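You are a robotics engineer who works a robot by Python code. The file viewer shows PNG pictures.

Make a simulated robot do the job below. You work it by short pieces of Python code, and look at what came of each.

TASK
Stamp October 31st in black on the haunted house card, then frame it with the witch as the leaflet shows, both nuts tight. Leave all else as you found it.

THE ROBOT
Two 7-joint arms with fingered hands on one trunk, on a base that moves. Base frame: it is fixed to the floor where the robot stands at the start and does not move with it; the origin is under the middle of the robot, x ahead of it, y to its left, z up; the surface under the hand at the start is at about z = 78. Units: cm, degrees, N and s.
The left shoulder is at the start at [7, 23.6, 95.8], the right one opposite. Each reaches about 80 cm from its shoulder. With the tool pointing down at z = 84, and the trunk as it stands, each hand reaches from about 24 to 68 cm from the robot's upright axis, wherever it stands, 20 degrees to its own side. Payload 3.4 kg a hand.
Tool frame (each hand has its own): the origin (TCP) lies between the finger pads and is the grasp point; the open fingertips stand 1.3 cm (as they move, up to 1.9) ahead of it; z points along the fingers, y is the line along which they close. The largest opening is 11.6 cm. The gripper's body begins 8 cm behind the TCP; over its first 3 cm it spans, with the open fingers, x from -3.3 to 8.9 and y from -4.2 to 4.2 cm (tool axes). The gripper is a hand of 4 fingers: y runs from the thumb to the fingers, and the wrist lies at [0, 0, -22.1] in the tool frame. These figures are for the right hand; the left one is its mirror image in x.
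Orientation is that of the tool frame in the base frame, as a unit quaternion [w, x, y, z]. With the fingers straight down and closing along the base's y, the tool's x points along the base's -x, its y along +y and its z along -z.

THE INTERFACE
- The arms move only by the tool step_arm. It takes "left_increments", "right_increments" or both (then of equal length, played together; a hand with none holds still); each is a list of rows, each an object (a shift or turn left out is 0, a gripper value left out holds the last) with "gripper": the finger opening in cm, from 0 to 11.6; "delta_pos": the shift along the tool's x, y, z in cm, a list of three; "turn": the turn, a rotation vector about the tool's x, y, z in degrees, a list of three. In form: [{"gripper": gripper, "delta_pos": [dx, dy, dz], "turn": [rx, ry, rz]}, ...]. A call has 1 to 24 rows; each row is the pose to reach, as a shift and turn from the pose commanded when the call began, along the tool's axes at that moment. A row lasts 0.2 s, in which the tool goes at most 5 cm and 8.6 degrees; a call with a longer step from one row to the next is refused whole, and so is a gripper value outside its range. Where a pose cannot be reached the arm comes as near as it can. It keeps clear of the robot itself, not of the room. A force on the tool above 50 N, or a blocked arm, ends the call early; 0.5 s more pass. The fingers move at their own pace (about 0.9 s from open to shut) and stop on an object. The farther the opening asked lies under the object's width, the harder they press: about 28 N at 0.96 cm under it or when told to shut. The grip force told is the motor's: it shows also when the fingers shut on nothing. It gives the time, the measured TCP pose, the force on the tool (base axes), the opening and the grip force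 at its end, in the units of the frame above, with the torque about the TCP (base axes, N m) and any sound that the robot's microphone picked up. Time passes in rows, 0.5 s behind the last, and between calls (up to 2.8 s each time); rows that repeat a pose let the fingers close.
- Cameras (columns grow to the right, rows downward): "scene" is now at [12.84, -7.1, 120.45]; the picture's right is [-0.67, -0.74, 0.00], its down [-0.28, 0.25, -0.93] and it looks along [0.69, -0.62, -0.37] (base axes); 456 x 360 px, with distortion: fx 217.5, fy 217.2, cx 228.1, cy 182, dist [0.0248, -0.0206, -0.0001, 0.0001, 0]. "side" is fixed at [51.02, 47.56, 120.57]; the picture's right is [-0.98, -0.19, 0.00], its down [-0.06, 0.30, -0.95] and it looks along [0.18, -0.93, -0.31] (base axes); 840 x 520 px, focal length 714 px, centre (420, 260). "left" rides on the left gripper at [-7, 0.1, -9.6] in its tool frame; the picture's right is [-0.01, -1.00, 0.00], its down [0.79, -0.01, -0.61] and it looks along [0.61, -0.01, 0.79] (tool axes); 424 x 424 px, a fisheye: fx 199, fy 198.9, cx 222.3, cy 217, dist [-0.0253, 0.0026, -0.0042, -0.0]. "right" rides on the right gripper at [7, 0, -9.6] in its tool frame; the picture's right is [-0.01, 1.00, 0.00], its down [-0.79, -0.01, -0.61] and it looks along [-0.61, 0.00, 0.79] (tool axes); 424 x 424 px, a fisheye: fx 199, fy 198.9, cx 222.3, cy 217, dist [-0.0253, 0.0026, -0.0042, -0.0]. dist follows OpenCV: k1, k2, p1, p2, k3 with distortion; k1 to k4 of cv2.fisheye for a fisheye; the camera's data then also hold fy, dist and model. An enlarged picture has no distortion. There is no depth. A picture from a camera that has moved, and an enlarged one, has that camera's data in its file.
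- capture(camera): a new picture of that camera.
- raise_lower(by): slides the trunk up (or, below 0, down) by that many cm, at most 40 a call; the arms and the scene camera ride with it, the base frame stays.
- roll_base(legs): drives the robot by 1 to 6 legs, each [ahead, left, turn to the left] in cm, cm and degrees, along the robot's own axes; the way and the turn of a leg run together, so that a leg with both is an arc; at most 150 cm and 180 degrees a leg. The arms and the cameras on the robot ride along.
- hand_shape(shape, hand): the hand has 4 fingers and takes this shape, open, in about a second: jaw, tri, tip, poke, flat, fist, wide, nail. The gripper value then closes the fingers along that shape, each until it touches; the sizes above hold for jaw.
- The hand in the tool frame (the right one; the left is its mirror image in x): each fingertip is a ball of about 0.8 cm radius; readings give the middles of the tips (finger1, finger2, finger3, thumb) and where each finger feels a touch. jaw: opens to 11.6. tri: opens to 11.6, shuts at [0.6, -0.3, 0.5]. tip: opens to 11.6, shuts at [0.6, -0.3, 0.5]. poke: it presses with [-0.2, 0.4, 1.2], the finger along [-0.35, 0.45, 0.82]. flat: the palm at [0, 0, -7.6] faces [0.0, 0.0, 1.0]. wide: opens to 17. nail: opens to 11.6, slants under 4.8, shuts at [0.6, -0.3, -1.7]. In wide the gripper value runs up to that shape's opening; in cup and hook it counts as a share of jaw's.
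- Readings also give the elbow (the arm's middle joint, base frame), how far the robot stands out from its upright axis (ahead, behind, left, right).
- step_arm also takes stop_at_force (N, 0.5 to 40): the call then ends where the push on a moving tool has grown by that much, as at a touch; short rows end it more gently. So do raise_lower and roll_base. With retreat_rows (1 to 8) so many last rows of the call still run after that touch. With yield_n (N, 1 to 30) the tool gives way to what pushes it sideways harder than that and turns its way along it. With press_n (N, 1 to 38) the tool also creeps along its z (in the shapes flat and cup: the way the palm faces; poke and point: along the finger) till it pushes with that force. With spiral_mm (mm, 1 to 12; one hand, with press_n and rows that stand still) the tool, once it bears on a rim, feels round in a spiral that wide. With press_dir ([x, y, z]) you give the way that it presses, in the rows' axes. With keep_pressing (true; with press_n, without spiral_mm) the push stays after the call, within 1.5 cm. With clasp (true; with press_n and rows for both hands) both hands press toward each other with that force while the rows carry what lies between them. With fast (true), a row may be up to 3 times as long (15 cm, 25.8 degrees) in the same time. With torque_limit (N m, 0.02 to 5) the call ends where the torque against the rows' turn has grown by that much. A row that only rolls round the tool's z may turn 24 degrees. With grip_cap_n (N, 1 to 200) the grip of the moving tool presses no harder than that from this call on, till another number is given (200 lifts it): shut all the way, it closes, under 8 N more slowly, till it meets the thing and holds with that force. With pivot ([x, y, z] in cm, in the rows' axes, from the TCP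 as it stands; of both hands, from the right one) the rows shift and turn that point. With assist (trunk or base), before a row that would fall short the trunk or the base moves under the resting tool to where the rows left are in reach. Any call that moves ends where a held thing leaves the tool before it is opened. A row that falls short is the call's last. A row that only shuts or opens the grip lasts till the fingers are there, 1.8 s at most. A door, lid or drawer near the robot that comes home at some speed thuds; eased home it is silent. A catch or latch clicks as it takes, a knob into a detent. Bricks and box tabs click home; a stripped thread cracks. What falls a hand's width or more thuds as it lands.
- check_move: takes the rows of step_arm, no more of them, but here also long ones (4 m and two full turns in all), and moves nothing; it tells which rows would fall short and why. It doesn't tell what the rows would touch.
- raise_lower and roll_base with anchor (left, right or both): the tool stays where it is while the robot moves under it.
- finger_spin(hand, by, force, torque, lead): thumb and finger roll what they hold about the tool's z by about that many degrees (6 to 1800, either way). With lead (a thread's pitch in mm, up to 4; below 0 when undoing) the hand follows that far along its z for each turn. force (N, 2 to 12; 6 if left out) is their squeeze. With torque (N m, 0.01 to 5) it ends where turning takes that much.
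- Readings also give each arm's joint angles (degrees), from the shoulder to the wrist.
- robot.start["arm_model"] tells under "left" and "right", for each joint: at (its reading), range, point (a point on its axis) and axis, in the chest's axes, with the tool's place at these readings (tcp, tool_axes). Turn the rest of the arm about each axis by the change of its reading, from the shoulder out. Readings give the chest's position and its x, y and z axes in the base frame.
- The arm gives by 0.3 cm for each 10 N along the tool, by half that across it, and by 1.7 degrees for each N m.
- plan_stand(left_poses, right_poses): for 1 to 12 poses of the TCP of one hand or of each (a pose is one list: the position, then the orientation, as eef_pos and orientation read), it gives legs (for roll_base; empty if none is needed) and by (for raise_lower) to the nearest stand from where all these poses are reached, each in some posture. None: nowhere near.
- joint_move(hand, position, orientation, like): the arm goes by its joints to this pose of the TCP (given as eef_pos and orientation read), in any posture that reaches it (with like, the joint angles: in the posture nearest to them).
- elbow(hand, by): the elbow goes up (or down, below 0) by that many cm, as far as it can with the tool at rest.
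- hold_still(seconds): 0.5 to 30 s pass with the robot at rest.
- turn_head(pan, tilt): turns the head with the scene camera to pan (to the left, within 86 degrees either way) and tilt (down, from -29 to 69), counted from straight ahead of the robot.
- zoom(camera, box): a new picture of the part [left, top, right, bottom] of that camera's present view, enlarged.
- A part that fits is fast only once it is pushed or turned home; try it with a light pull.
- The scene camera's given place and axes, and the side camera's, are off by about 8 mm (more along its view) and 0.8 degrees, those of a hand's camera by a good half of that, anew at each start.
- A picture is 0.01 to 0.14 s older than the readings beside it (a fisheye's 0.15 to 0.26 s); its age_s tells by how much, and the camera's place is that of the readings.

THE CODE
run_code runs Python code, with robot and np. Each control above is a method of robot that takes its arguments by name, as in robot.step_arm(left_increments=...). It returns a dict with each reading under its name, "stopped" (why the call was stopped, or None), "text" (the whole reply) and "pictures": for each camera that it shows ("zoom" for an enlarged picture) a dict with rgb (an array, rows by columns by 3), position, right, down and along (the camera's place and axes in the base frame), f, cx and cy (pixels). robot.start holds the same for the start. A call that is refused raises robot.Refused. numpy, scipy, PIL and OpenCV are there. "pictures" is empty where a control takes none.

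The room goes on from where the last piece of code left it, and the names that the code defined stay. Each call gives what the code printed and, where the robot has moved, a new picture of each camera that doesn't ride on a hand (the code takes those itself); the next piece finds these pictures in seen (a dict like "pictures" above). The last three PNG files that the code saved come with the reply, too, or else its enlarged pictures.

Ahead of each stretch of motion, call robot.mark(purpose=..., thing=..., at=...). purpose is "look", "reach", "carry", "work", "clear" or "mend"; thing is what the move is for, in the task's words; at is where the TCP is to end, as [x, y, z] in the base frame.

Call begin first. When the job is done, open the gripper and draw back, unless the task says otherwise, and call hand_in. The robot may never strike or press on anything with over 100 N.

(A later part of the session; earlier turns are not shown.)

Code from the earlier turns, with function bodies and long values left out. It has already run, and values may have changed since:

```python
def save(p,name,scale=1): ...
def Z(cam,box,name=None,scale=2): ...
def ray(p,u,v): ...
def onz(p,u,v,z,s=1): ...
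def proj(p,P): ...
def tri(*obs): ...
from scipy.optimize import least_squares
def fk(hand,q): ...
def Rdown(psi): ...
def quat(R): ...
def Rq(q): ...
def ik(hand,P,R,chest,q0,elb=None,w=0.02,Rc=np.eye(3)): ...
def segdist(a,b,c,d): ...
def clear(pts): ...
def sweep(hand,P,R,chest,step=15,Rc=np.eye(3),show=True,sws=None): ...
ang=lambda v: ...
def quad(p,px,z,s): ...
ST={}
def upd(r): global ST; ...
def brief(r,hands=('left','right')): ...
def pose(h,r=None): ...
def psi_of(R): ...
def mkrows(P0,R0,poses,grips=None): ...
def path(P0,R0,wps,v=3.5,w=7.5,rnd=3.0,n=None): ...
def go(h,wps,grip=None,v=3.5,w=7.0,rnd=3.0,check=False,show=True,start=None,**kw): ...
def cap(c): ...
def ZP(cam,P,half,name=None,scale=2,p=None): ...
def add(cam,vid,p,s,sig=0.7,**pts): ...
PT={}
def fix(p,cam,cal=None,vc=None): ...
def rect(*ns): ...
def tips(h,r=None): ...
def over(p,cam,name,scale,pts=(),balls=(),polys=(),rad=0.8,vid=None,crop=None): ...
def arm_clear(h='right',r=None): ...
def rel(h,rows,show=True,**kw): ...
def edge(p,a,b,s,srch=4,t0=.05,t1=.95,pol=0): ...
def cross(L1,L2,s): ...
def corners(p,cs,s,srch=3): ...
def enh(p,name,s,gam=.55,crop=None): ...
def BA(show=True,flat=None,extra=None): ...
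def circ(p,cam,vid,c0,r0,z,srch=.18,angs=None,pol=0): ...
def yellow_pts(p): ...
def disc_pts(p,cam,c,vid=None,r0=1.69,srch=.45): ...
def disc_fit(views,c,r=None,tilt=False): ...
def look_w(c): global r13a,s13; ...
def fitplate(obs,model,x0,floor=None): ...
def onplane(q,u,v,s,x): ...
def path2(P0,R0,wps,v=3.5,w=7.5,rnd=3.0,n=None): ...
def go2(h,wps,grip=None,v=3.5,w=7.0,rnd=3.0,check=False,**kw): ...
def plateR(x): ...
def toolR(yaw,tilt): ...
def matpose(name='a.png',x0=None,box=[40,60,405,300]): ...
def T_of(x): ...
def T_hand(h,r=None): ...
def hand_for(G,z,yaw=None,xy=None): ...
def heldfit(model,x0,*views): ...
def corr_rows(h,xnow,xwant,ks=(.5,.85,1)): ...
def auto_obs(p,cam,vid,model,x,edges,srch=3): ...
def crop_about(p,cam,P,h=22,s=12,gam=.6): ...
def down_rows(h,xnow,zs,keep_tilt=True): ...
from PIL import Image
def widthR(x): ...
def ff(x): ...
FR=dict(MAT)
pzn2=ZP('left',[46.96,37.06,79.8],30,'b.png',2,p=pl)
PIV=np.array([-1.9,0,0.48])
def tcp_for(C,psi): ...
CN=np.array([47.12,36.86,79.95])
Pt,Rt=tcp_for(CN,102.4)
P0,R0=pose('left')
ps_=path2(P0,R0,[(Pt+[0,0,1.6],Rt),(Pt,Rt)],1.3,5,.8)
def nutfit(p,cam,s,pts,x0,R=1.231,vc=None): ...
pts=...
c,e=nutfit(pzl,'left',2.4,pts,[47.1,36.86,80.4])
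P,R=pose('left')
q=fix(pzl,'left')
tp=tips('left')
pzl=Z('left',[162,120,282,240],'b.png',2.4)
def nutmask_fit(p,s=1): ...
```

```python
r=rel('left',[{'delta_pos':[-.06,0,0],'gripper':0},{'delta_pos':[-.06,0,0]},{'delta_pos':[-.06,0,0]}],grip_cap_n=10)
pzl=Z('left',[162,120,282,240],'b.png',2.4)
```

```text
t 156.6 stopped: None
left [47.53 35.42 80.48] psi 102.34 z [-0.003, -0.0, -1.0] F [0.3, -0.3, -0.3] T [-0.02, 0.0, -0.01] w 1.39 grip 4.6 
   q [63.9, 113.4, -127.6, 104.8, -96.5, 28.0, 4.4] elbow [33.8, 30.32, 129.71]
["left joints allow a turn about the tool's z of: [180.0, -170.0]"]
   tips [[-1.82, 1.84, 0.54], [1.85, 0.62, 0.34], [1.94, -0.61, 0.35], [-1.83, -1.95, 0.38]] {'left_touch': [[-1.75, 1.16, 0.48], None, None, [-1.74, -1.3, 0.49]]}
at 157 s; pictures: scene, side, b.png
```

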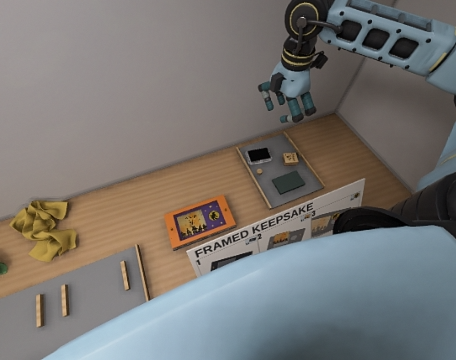

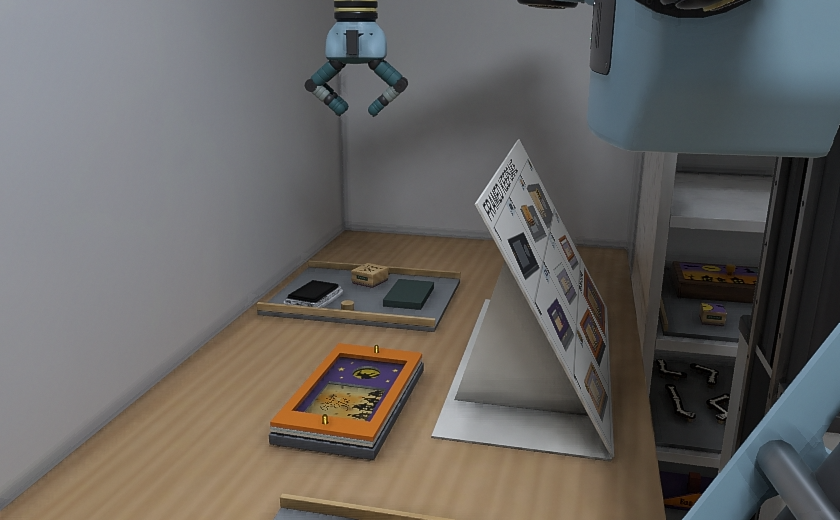

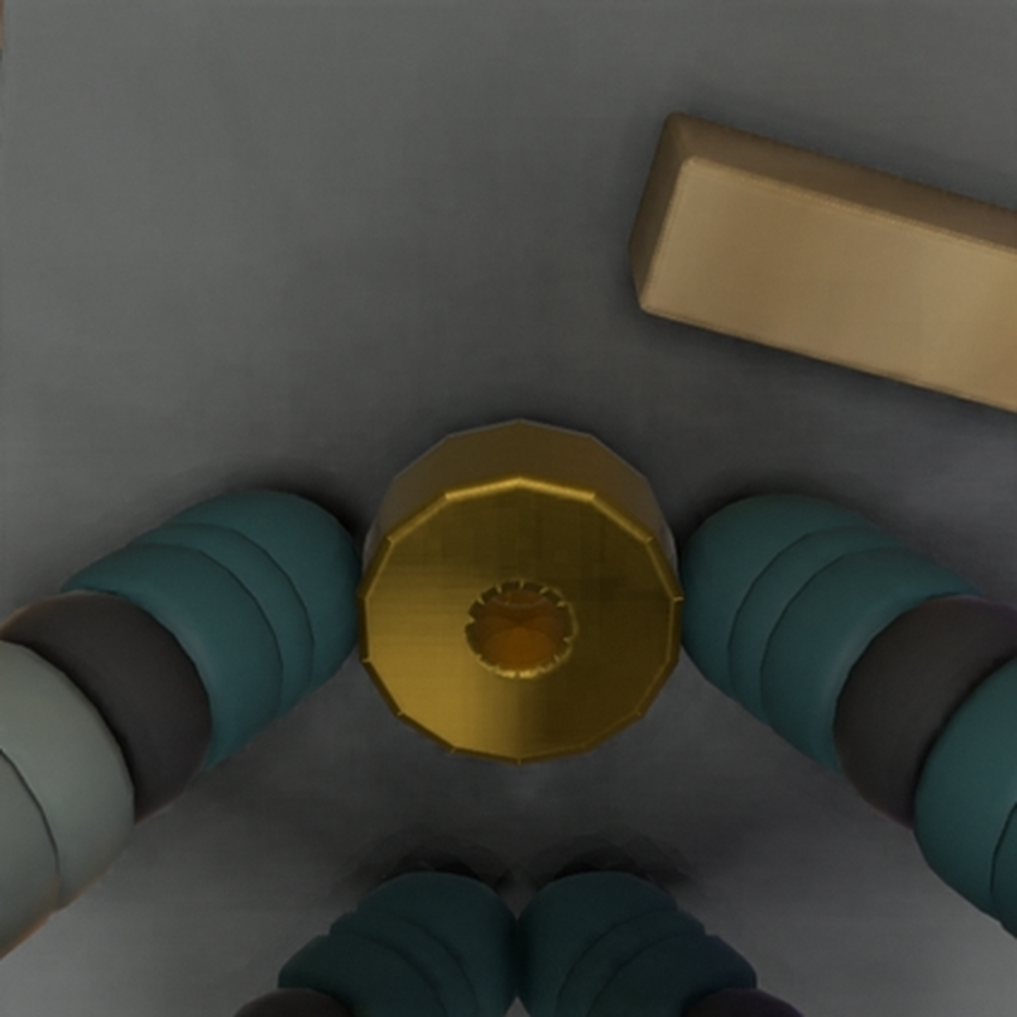

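```python
pts=[(359,597),(388,537),(443,492),(520,477),(597,493),(653,539),(684,600),(677,663),(644,718),(589,753),(521,765),(452,753),(397,717),(364,662)]
c,e=nutfit(pzl,'left',2.4,pts,[47.1,36.86,80.4]); P,R=pose('left'); NH=R.T@(c-P); print(c,e,'in hand',NH)
robot.mark(purpose='carry',thing='first brass nut',at=[71.8,-35.0,83.1])
Rt=Rdown(104); Pt=np.array([*PT['T2'][:2],83.85])-Rt@NH; print(Pt)
P0,R0=pose('left')
wps=[(P0+[0,0,5.0],R0),(np.array([55,29,86.5]),Rdown(103)),(np.array([69,-5,87.]),Rt),(Pt+[0,0,3.0],Rt),(Pt,Rt)]
ps_=[(P0+[0,0,.7],R0)]+path2(P0+[0,0,.7],R0,wps,4.3,8,3); print(len(ps_))
rows=mkrows(P0,R0,ps_)
print(robot.check_move(left_increments=rows)['text'])
res=sweep('left',Pt,Rt,np.array(ST['chest position']),sws=[60,80,95])
```

```text
[47.2  37.04 80.33] 0.015 in hand [-1.65 -0.02  0.15]
[ 71.76 -34.73  84.  ]
23
every row is in reach
left fingertips at the last pose, as now bent (base frame): [[69.6, -33.4, 83.4], [71.7, -36.8, 83.5], [72.9, -36.5, 83.5], [73.2, -32.5, 83.5]]
    60 [  73.  -22. -116.   55.  -93.   65.   96.] 0.02 [ 65.  -8. 119.] 12.9
    80 [  72.  -22. -116.   55.  -93.   65.   96.] 0.0 [ 65.  -8. 119.] 12.8
    95 [  66.  -20. -106.   55. -105.   71.   95.] 0.0 [ 64.  -7. 117.] 11.9
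at 157 s; pictures: scene, side
```

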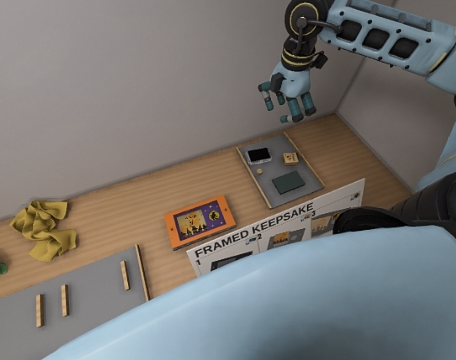

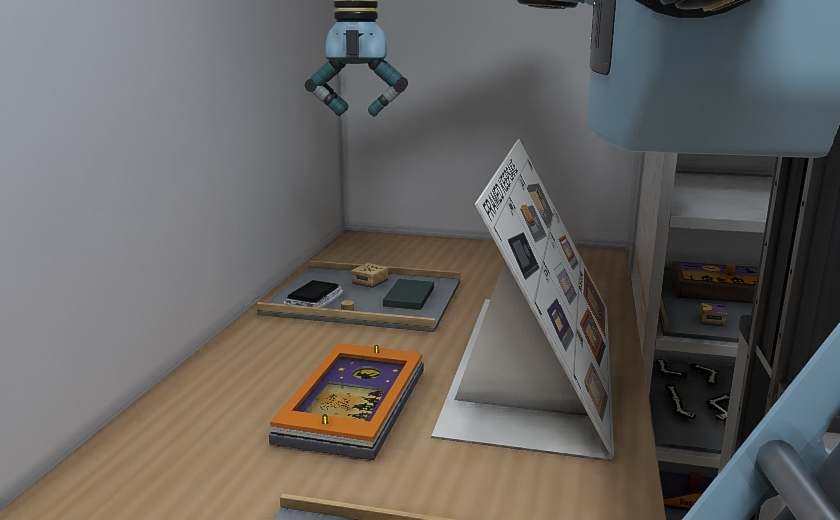

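```python
r=rel('left',rows,grip_cap_n=14); print('clear',arm_clear('left'))
pzl=Z('left',[162,120,282,240],'a.png',2.4); pl=cap('left')
pzd=ZP('side',PT['T2']+[0,0,.8],30,'b.png',1.5); pzs=ZP('scene',PT['T2']+[0,0,.8],18,'c.png',2)
```

```text
t 162.6 stopped: None
left [ 71.87 -34.58  83.93] psi 103.97 z [0.002, -0.001, -1.0] F [0.1, 0.4, -1.4] T [0.01, -0.01, 0.0] w 1.41 grip 6.0 
   q [60.5, -15.9, -98.8, 58.8, -114.8, 75.6, 94.6] elbow [64.29, -6.38, 114.8]
["left joints allow a turn about the tool's z of: [270.0, -80.0]"]
   tips [[-1.85, 1.65, 0.51], [1.85, 0.62, 0.34], [1.94, -0.61, 0.35], [-1.95, -1.79, 0.39]] {'left_touch': [[-1.56, 1.11, 0.33], None, None, [-1.57, -1.37, 0.46]]}
clear 12.0
at 163 s; pictures: scene, side, a.png, b.png, c.png
```

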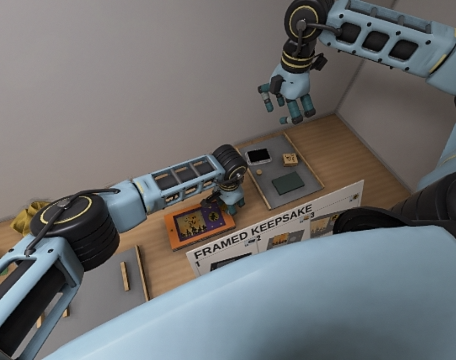

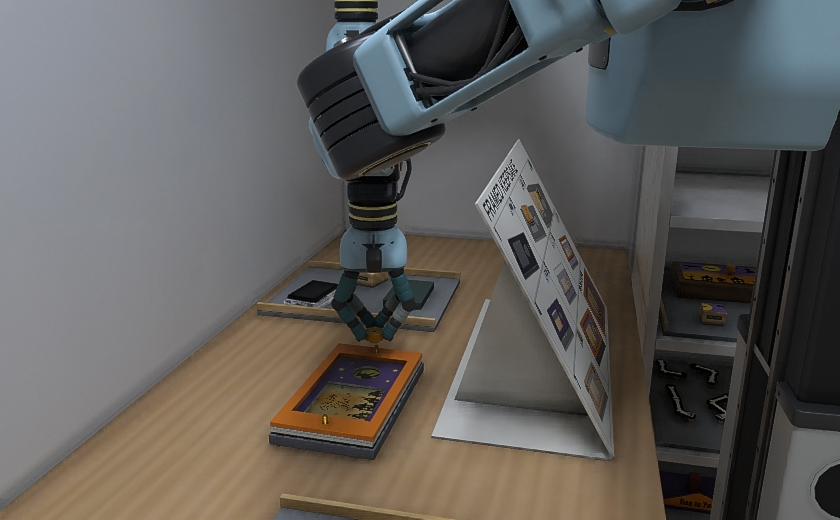

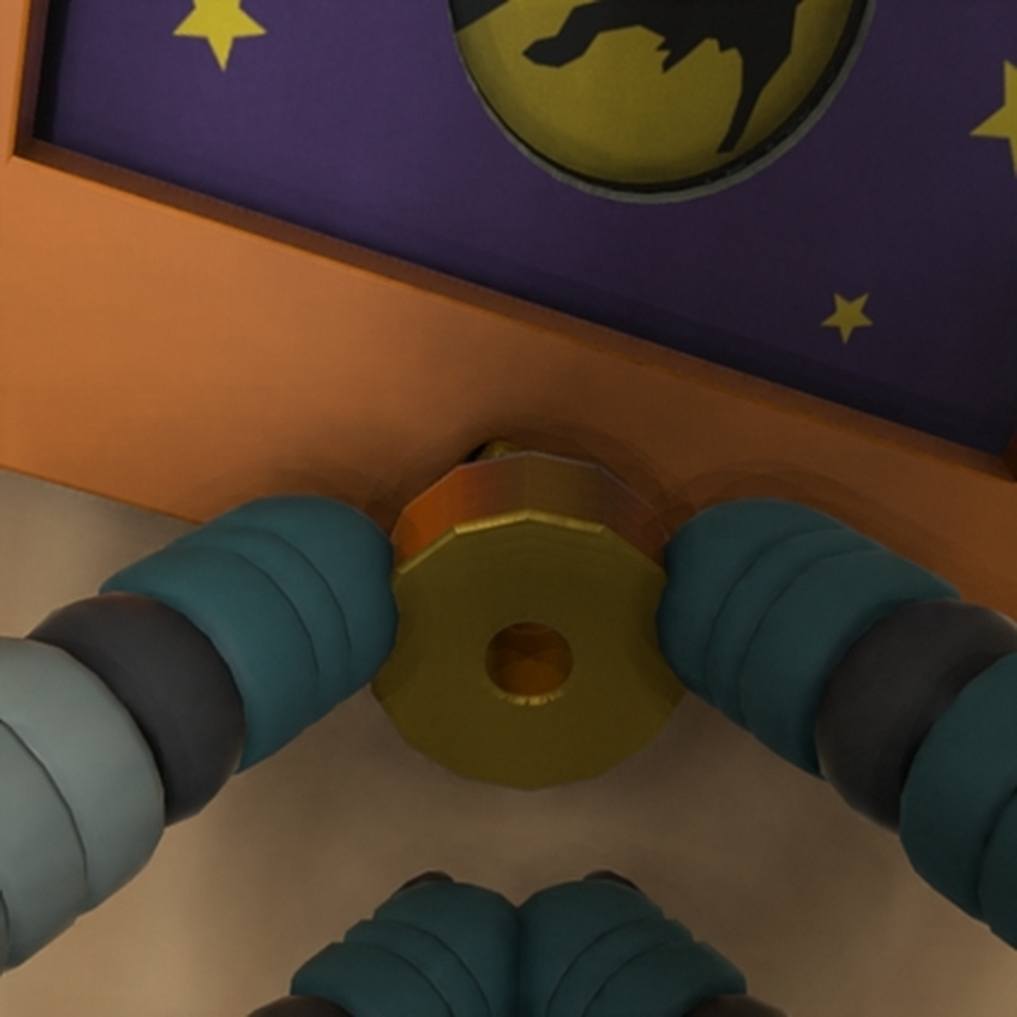

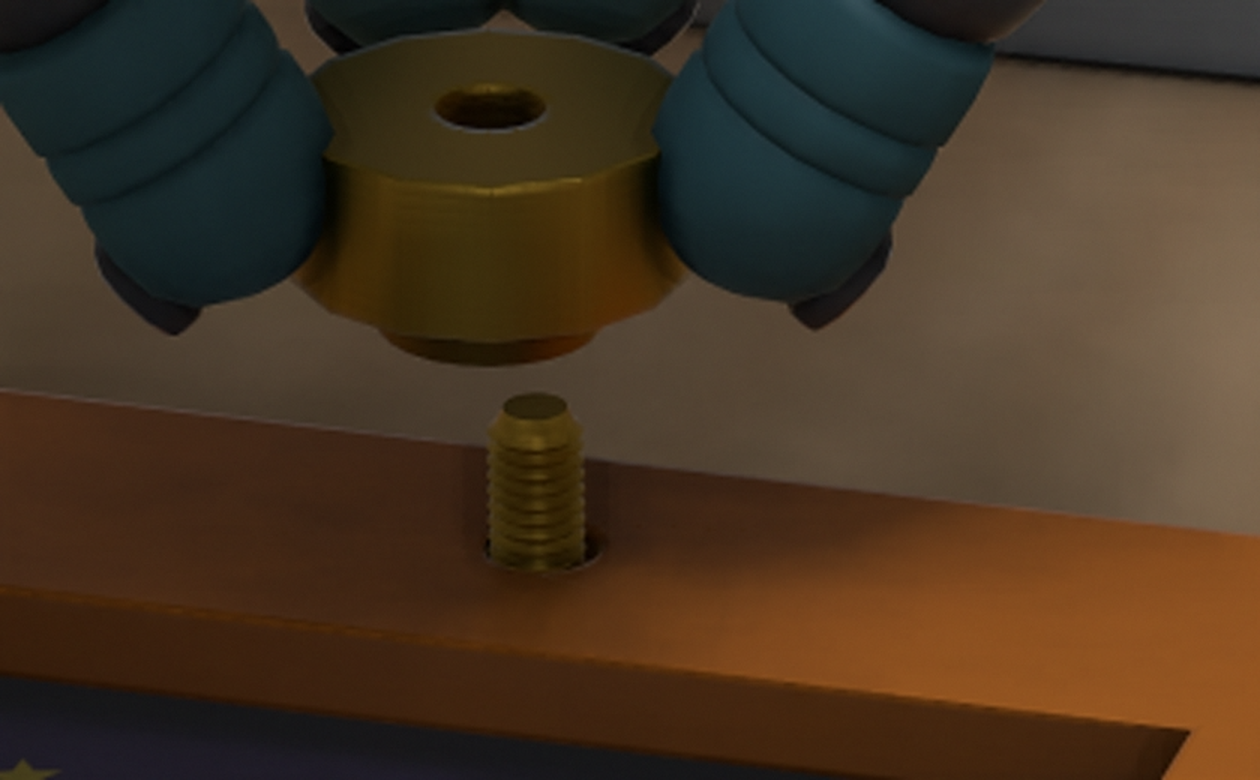

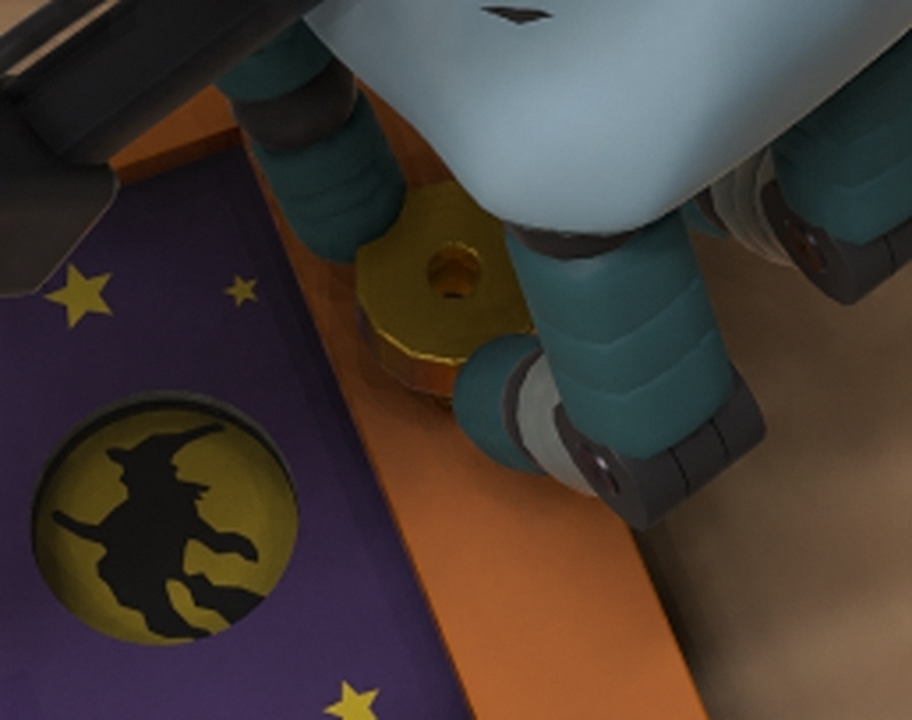

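```python
qs,qc,ql=fix(pzd,'side'),fix(pzs,'scene'),fix(pzl,'left')
print('nut top side+scene',tri((qs,490,107,1.5),(qc,454,269,2)))
print('nut top side+left',tri((qs,490,107,1.5),(ql,529,660,2.4)))
print('all',tri((qs,490,107,1.5),(ql,529,660,2.4),(qc,454,269,2)))
print('stud proj side',(proj(qs,[PT['T2'],PT['T2']-[0,0,.96]])+.5)*1.5-.5)
print('stud at y',onz(qs,535,406,81.72,1.5))
save(pl,'a.png',2.6)
pzw=Z('left',[120,30,330,240],'b.png',2.6)
```

```text
nut top side+scene (array([ 71.65, -33.21,  83.63]), [0.03, 0.03])
nut top side+left (array([ 71.68, -33.33,  83.57]), [0.03, 0.03])
all (array([ 71.67, -33.24,  83.63]), [0.05, 0.05, 0.03])
stud proj side [[530.02 403.39]
 [532.61 546.12]]
stud at y [ 71.34 -33.07  81.72]
at 163 s; pictures: a.png, b.png
```

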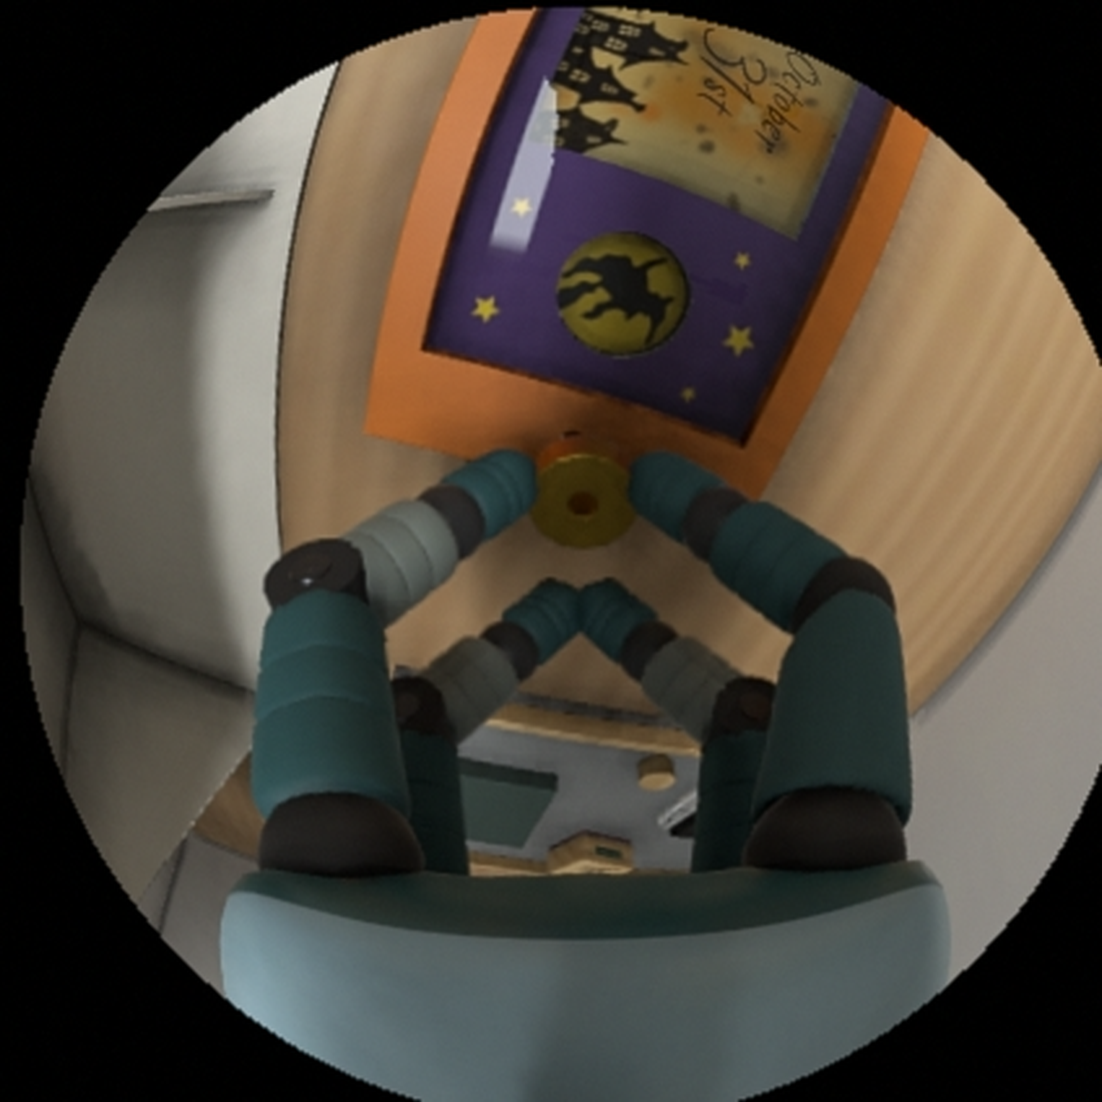

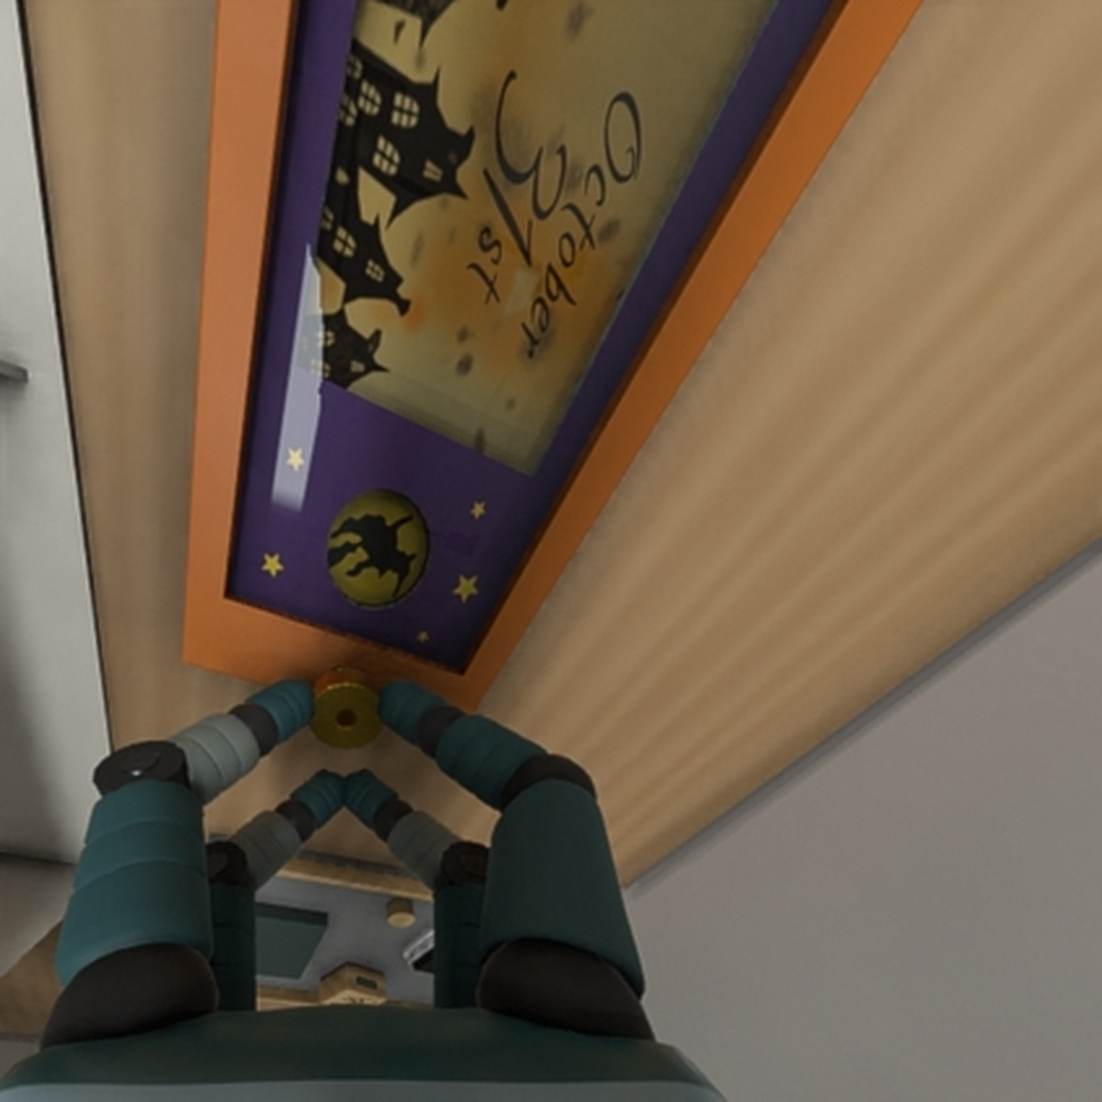

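```python
def shift(h,d,ks=(.6,1),**kw):
    P,R=pose(h); dd=R.T@np.array(d,float)
    return rel(h,[{'delta_pos':[float(x) for x in dd*k]} for k in ks],**kw)
r=shift('left',[-.31,.12,-.25])
pzl=Z('left',[162,120,282,240],'a.png',2.4)
pzd=ZP('side',PT['T2']+[0,0,.8],30,'b.png',1.5); pzs=ZP('scene',PT['T2']+[0,0,.8],18,'c.png',2)
```

```text
t 163.4 stopped: None
left [ 71.44 -34.53  83.78] psi 103.97 z [0.002, -0.001, -1.0] F [0.4, -0.5, -0.6] T [0.01, 0.02, 0.0] w 1.41 grip 6.6 
   q [60.3, -15.7, -99.1, 59.5, -115.1, 75.5, 95.2] elbow [64.23, -5.79, 114.71]
["left joints allow a turn about the tool's z of: [270.0, -80.0]"]
   tips [[-1.85, 1.65, 0.51], [1.85, 0.62, 0.34], [1.94, -0.61, 0.35], [-1.95, -1.79, 0.39]] {'left_touch': [[-1.6, 1.07, 0.43], None, None, [-1.59, -1.36, 0.39]]}
at 163 s; pictures: scene, side, a.png, b.png, c.png
```

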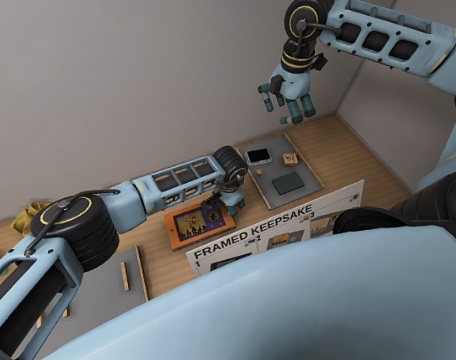

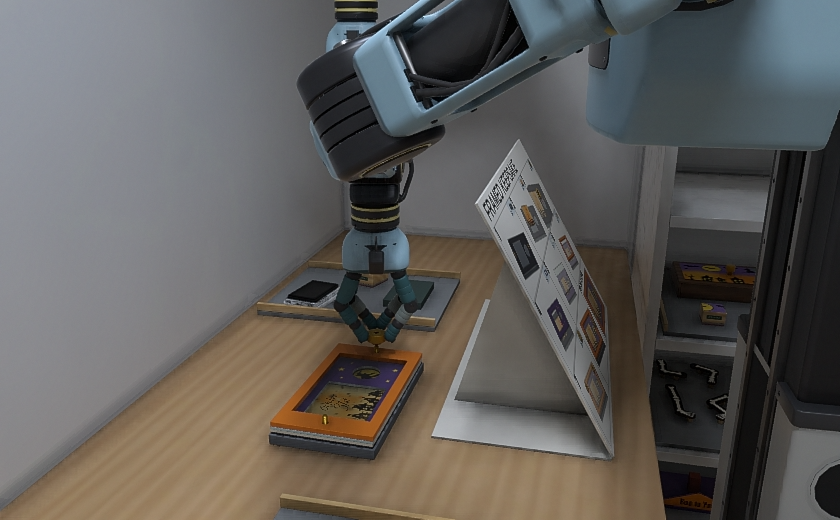

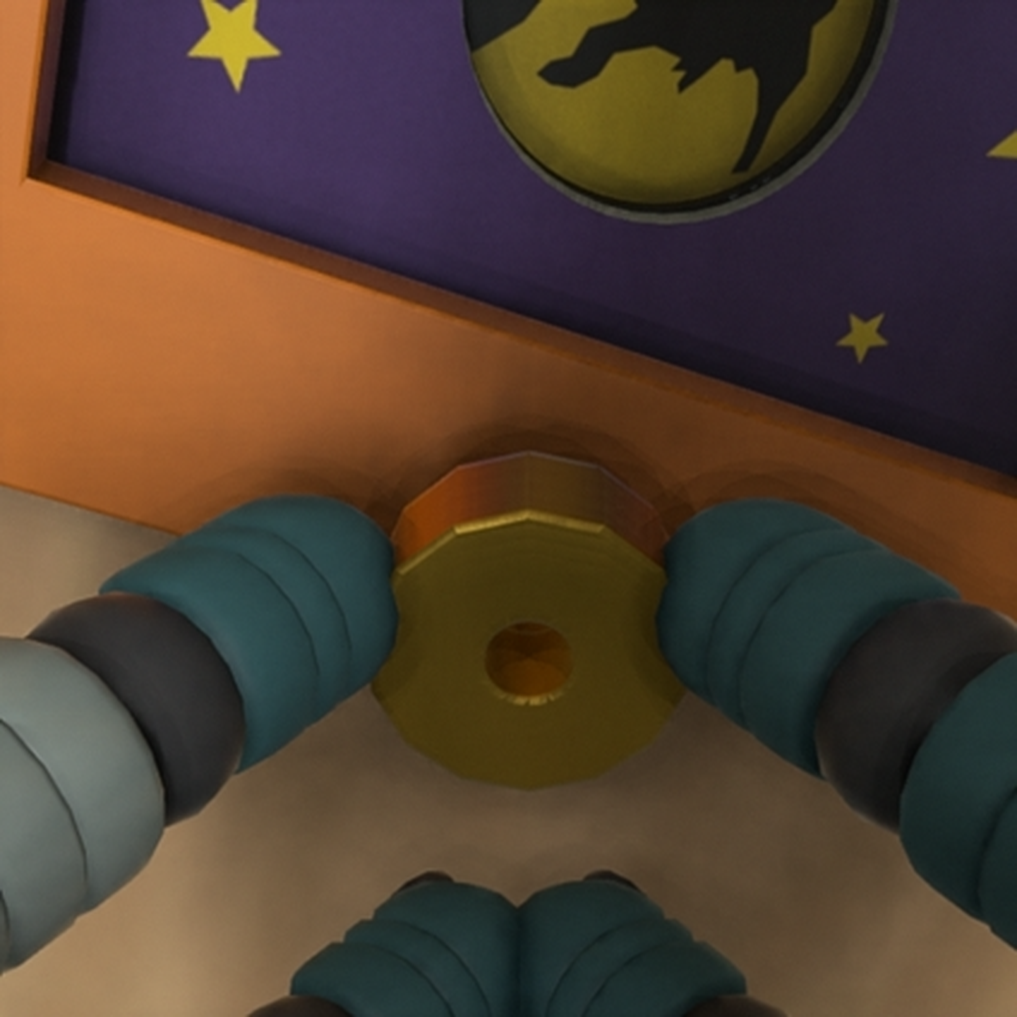

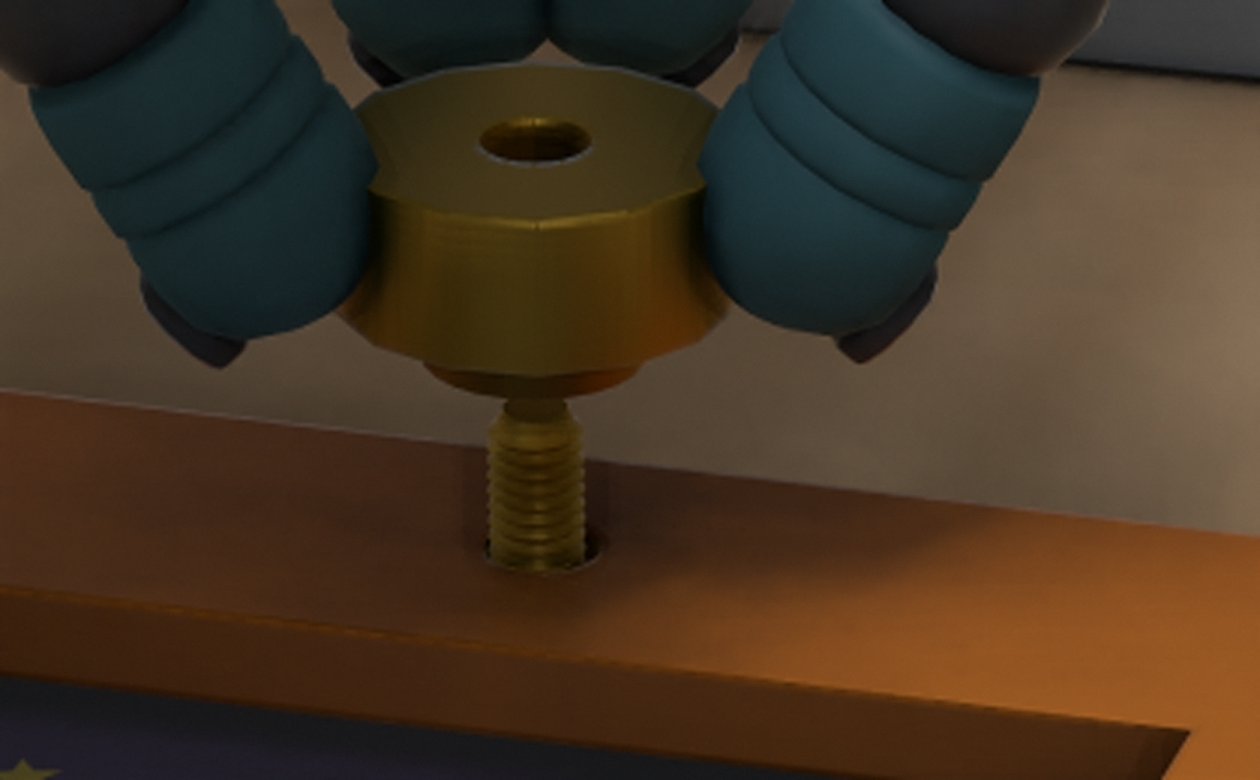

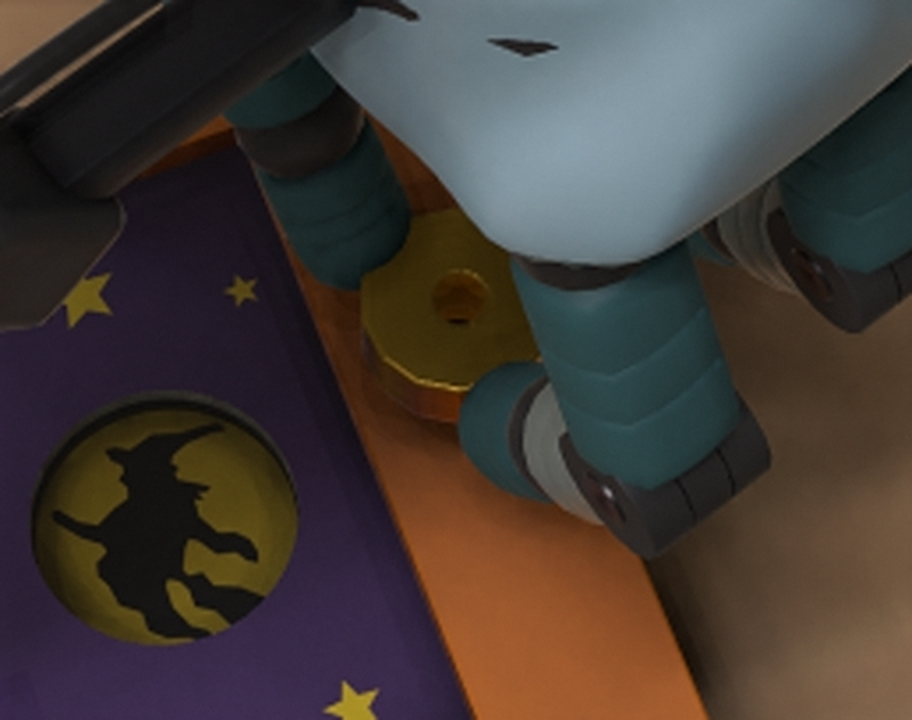

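```python
qs,qc,ql=fix(pzd,'side'),fix(pzs,'scene'),fix(pzl,'left')
print('nut top side+scene',tri((qs,535,140,1.5),(qc,459,296,2)))
print('nut top side+left',tri((qs,535,140,1.5),(ql,529,660,2.4)))
# the stud as the scene camera sees it, via the mat's stars (same in all pictures)
print('stars now',[onz(qc,u,v,79.86,2).round(2) for u,v in ((241,290),(86,295),(352,706))])
print('stud top in scene',(proj(qc,PT['T2'])+.5)*2-.5)
print('frame inner corners, left cam',onz(ql,22,180,80.76+.15,2.4), 'side', onz(qs,1190,731,80.76,1.5))
xfr=np.array([71.97,-24.22,80.76,0,0,-4.1]); print(xfr[:3]+plateR(xfr)@np.array(FR['ID']))
print('stars left',[onz(ql,u,v,79.86+.15,2.4).round(2) for u,v in ((861,337),(235,42))])
```

```text
nut top side+scene (array([ 71.35, -33.15,  83.47]), [0.03, 0.03])
nut top side+left (array([ 71.34, -33.2 ,  83.43]), [0.0, 0.0])
stars now [array([ 74.14, -31.19,  79.86]), array([ 74.94, -29.31,  79.86]), array([ 68.3 , -30.17,  79.86])]
stud top in scene [[459.15 352.54]]
frame inner corners, left cam [ 66.72 -31.39  80.91] side [ 66.91 -31.36  80.76]
[ 66.95 -31.38  80.76]
stars left [array([ 73.92, -31.16,  80.01]), array([ 68.11, -30.18,  80.01])]
at 163 s; pictures: none, as the robot has not moved
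```

```python
P,R=pose('left'); z0=P[2]
rows=[{'delta_pos':[float(x) for x in R.T@np.array([0,.05,-dz])]} for dz in (.12,.24,.36,.48,.6,.72,.84,.96)]
r=rel('left',rows,stop_at_force=2.5)
pzl=Z('left',[162,120,282,240],'a.png',2.4)
pzd=ZP('side',PT['T2']+[0,0,.8],30,'b.png',1.5); pzs=ZP('scene',PT['T2']+[0,0,.8],18,'c.png',2)
```

```text
t 165.8 stopped: stopped in row 8 (left hand): the force on the tool changed by as much as was asked; the commanded pose now lies on the row's line, as far along as the tool got
left [ 71.52 -34.44  82.79] psi 103.97 z [-0.001, -0.002, -1.0] F [0.3, 2.8, 0.1] T [0.04, 0.01, -0.01] w 1.47 grip 8.2 
   q [59.3, -16.6, -99.7, 57.1, -115.3, 74.4, 94.3] elbow [63.88, -6.33, 114.51]
["left joints allow a turn about the tool's z of: [270.0, -80.0]", "stopped in row 8 (left hand): the force on the tool changed by as much as was asked; the commanded pose now lies on the row's line, as far along as the tool got"]
   tips [[-1.95, 1.62, 0.43], [1.85, 0.62, 0.34], [1.94, -0.61, 0.35], [-1.95, -1.79, 0.39]] {'left_touch': [[-1.59, 1.12, 0.43], None, None, [-1.67, -1.35, 0.41]]}
at 166 s; pictures: scene, side, a.png, b.png, c.png
```

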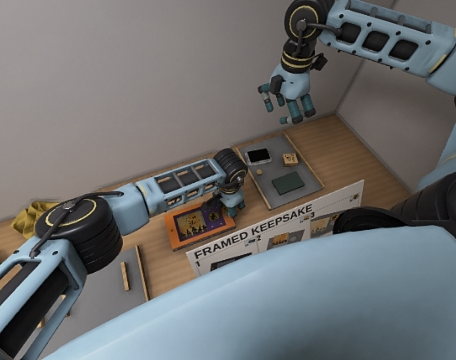

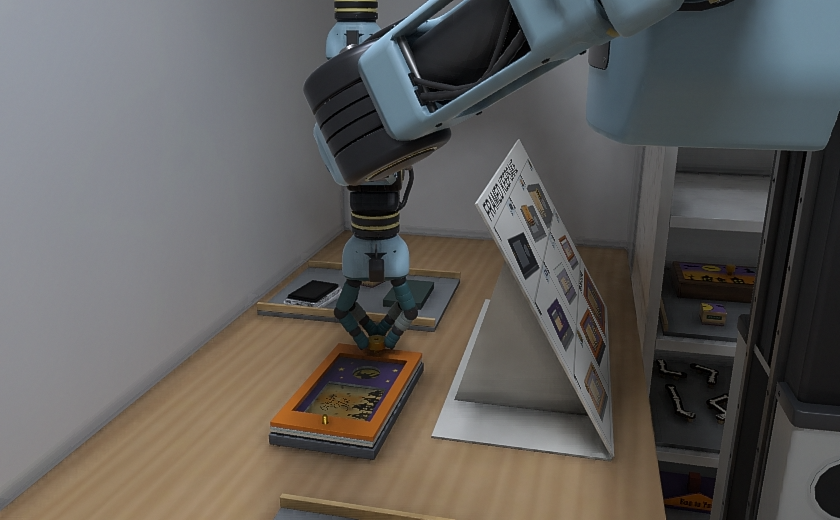

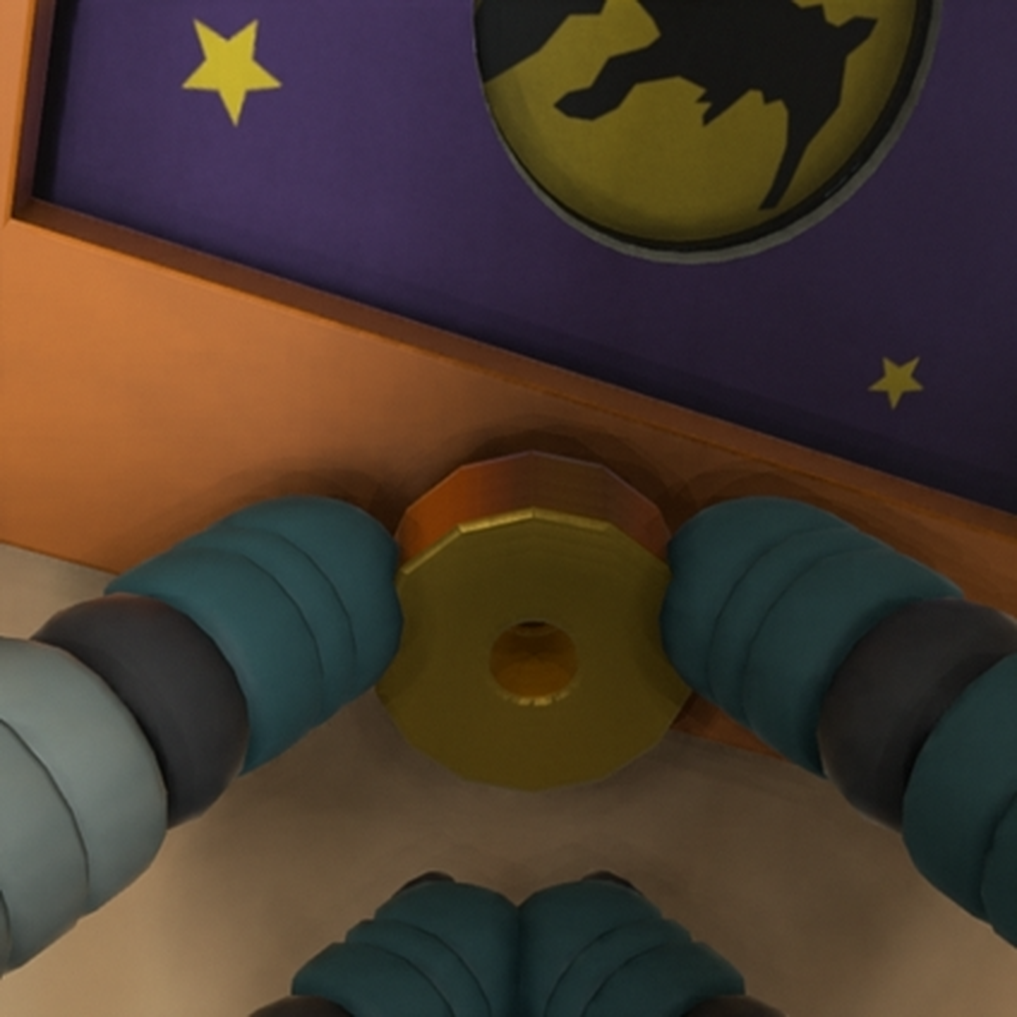

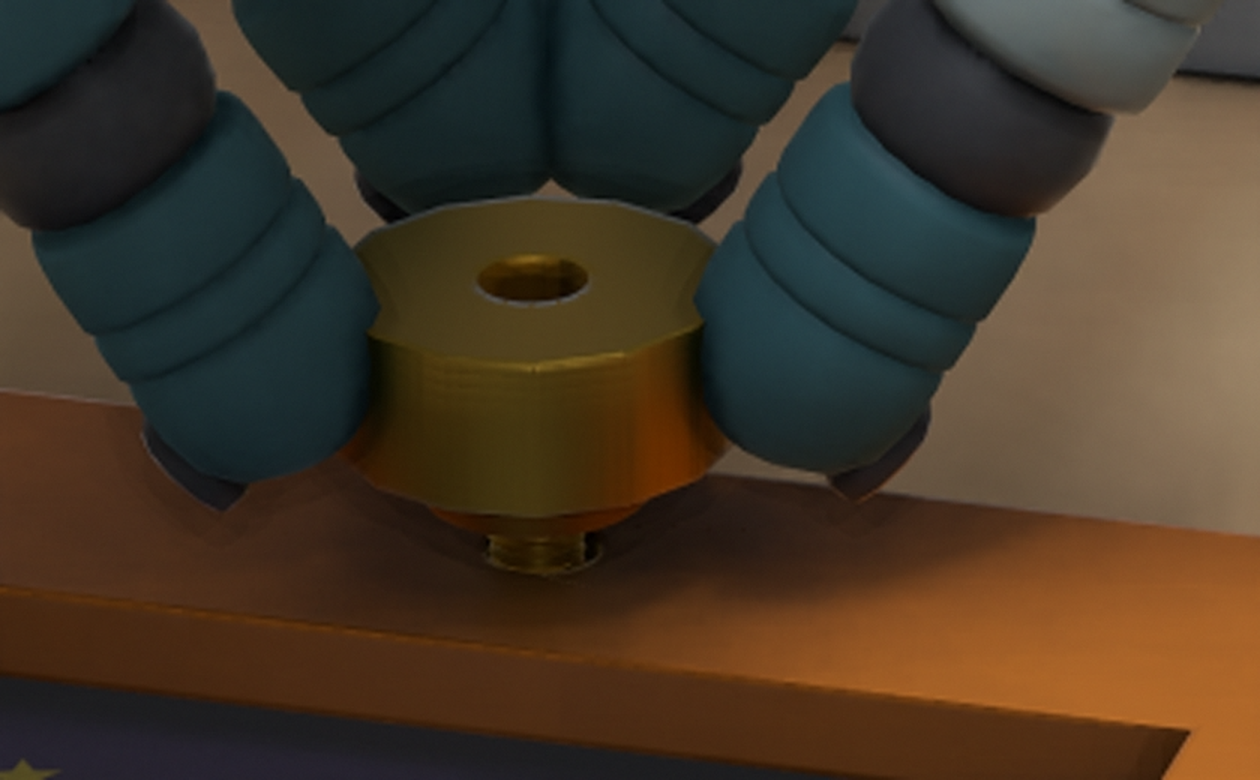

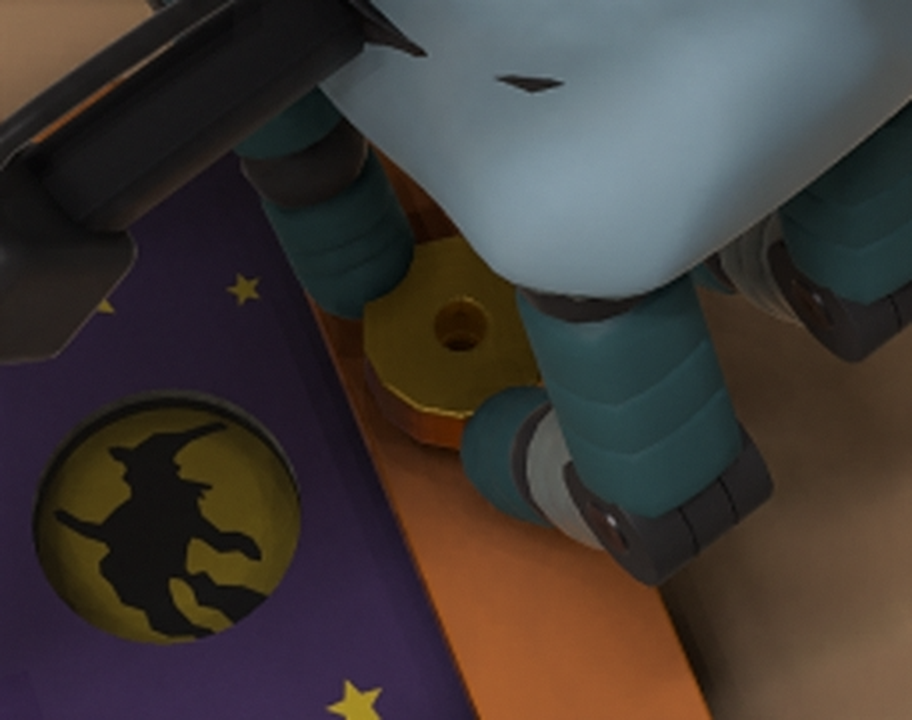

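```python
robot.mark(purpose='work',thing='first brass nut',at=[71.5,-34.5,82.4])
r=upd(robot.finger_spin(hand='left',by=30,force=5,torque=0.06,lead=1.0)); print(r['text'])
pzl=Z('left',[162,120,282,240],'a.png',2.4)
pzd=ZP('side',PT['T2']+[0,0,.8],30,'b.png',1.5); pzs=ZP('scene',PT['T2']+[0,0,.8],18,'c.png',2)
```

```text
time: 177.9
left_eef_pos: [71.34, -34.51, 82.96]
left_orientation: [-0.001, -0.682, 0.731, 0.005]
left_wrist_force: [-2.7, 0.1, -0.9]
left_mean force: [-0.98, 0.31, -0.08]
left_torque: [0.0, -0.02, 0.03]
left_width: 2.19
left_finger_force: 0.1
left_shape: tip
left_fingertips: [[-1.91, 1.96, 0.52], [1.92, 1.94, 0.5], [1.89, -1.78, 0.45], [-1.74, -1.87, 0.47]]
left_touch: [[-1.55, 1.45, 0.51], -, -, -]
left_joint angles: [60.5, -16.9, -101.1, 56.8, -112.9, 73.9, 76.6]
left_elbow: [64.01, -6.54, 114.8]
right_eef_pos: [78.16, -52.02, 107.72]
right_orientation: [0.0, 0.756, -0.655, -0.001]
right_wrist_force: [-0.1, -0.1, -1.0]
right_mean force: [0.01, -0.07, 0.09]
right_torque: [-0.01, 0.03, -0.01]
right_width: 3.23
right_finger_force: 0.0
right_shape: nail
right_fingertips: [[1.93, 2.49, -1.76], [-1.87, 2.34, -1.69], [-1.91, -2.38, -1.7], [1.87, -2.39, -1.79]]
right_joint angles: [92.1, 73.2, -88.2, 111.8, -88.2, 93.3, 30.0]
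right_elbow: [52.49, -68.0, 128.47]
trunk travel left (down, up): [-78.4, 15.6]
robot x, y, heading: [35.37, -18.97, -0.2]
stands out: [51.2, 26.3, 29.9, 55.7]
chest position: [35.51, -19.42, 127.67]
chest axes: [[0.9999, -0.0109, -0.002], [0.011, 0.9999, 0.0019], [0.002, -0.0019, 1.0]]
head pan, tilt: [-24.9, 59.9]
fingers rolled: 18.0
strokes: 2
stopped: the twist at the wrist rose to the torque asked for
at 178 s; pictures: scene, side, a.png, b.png, c.png
```

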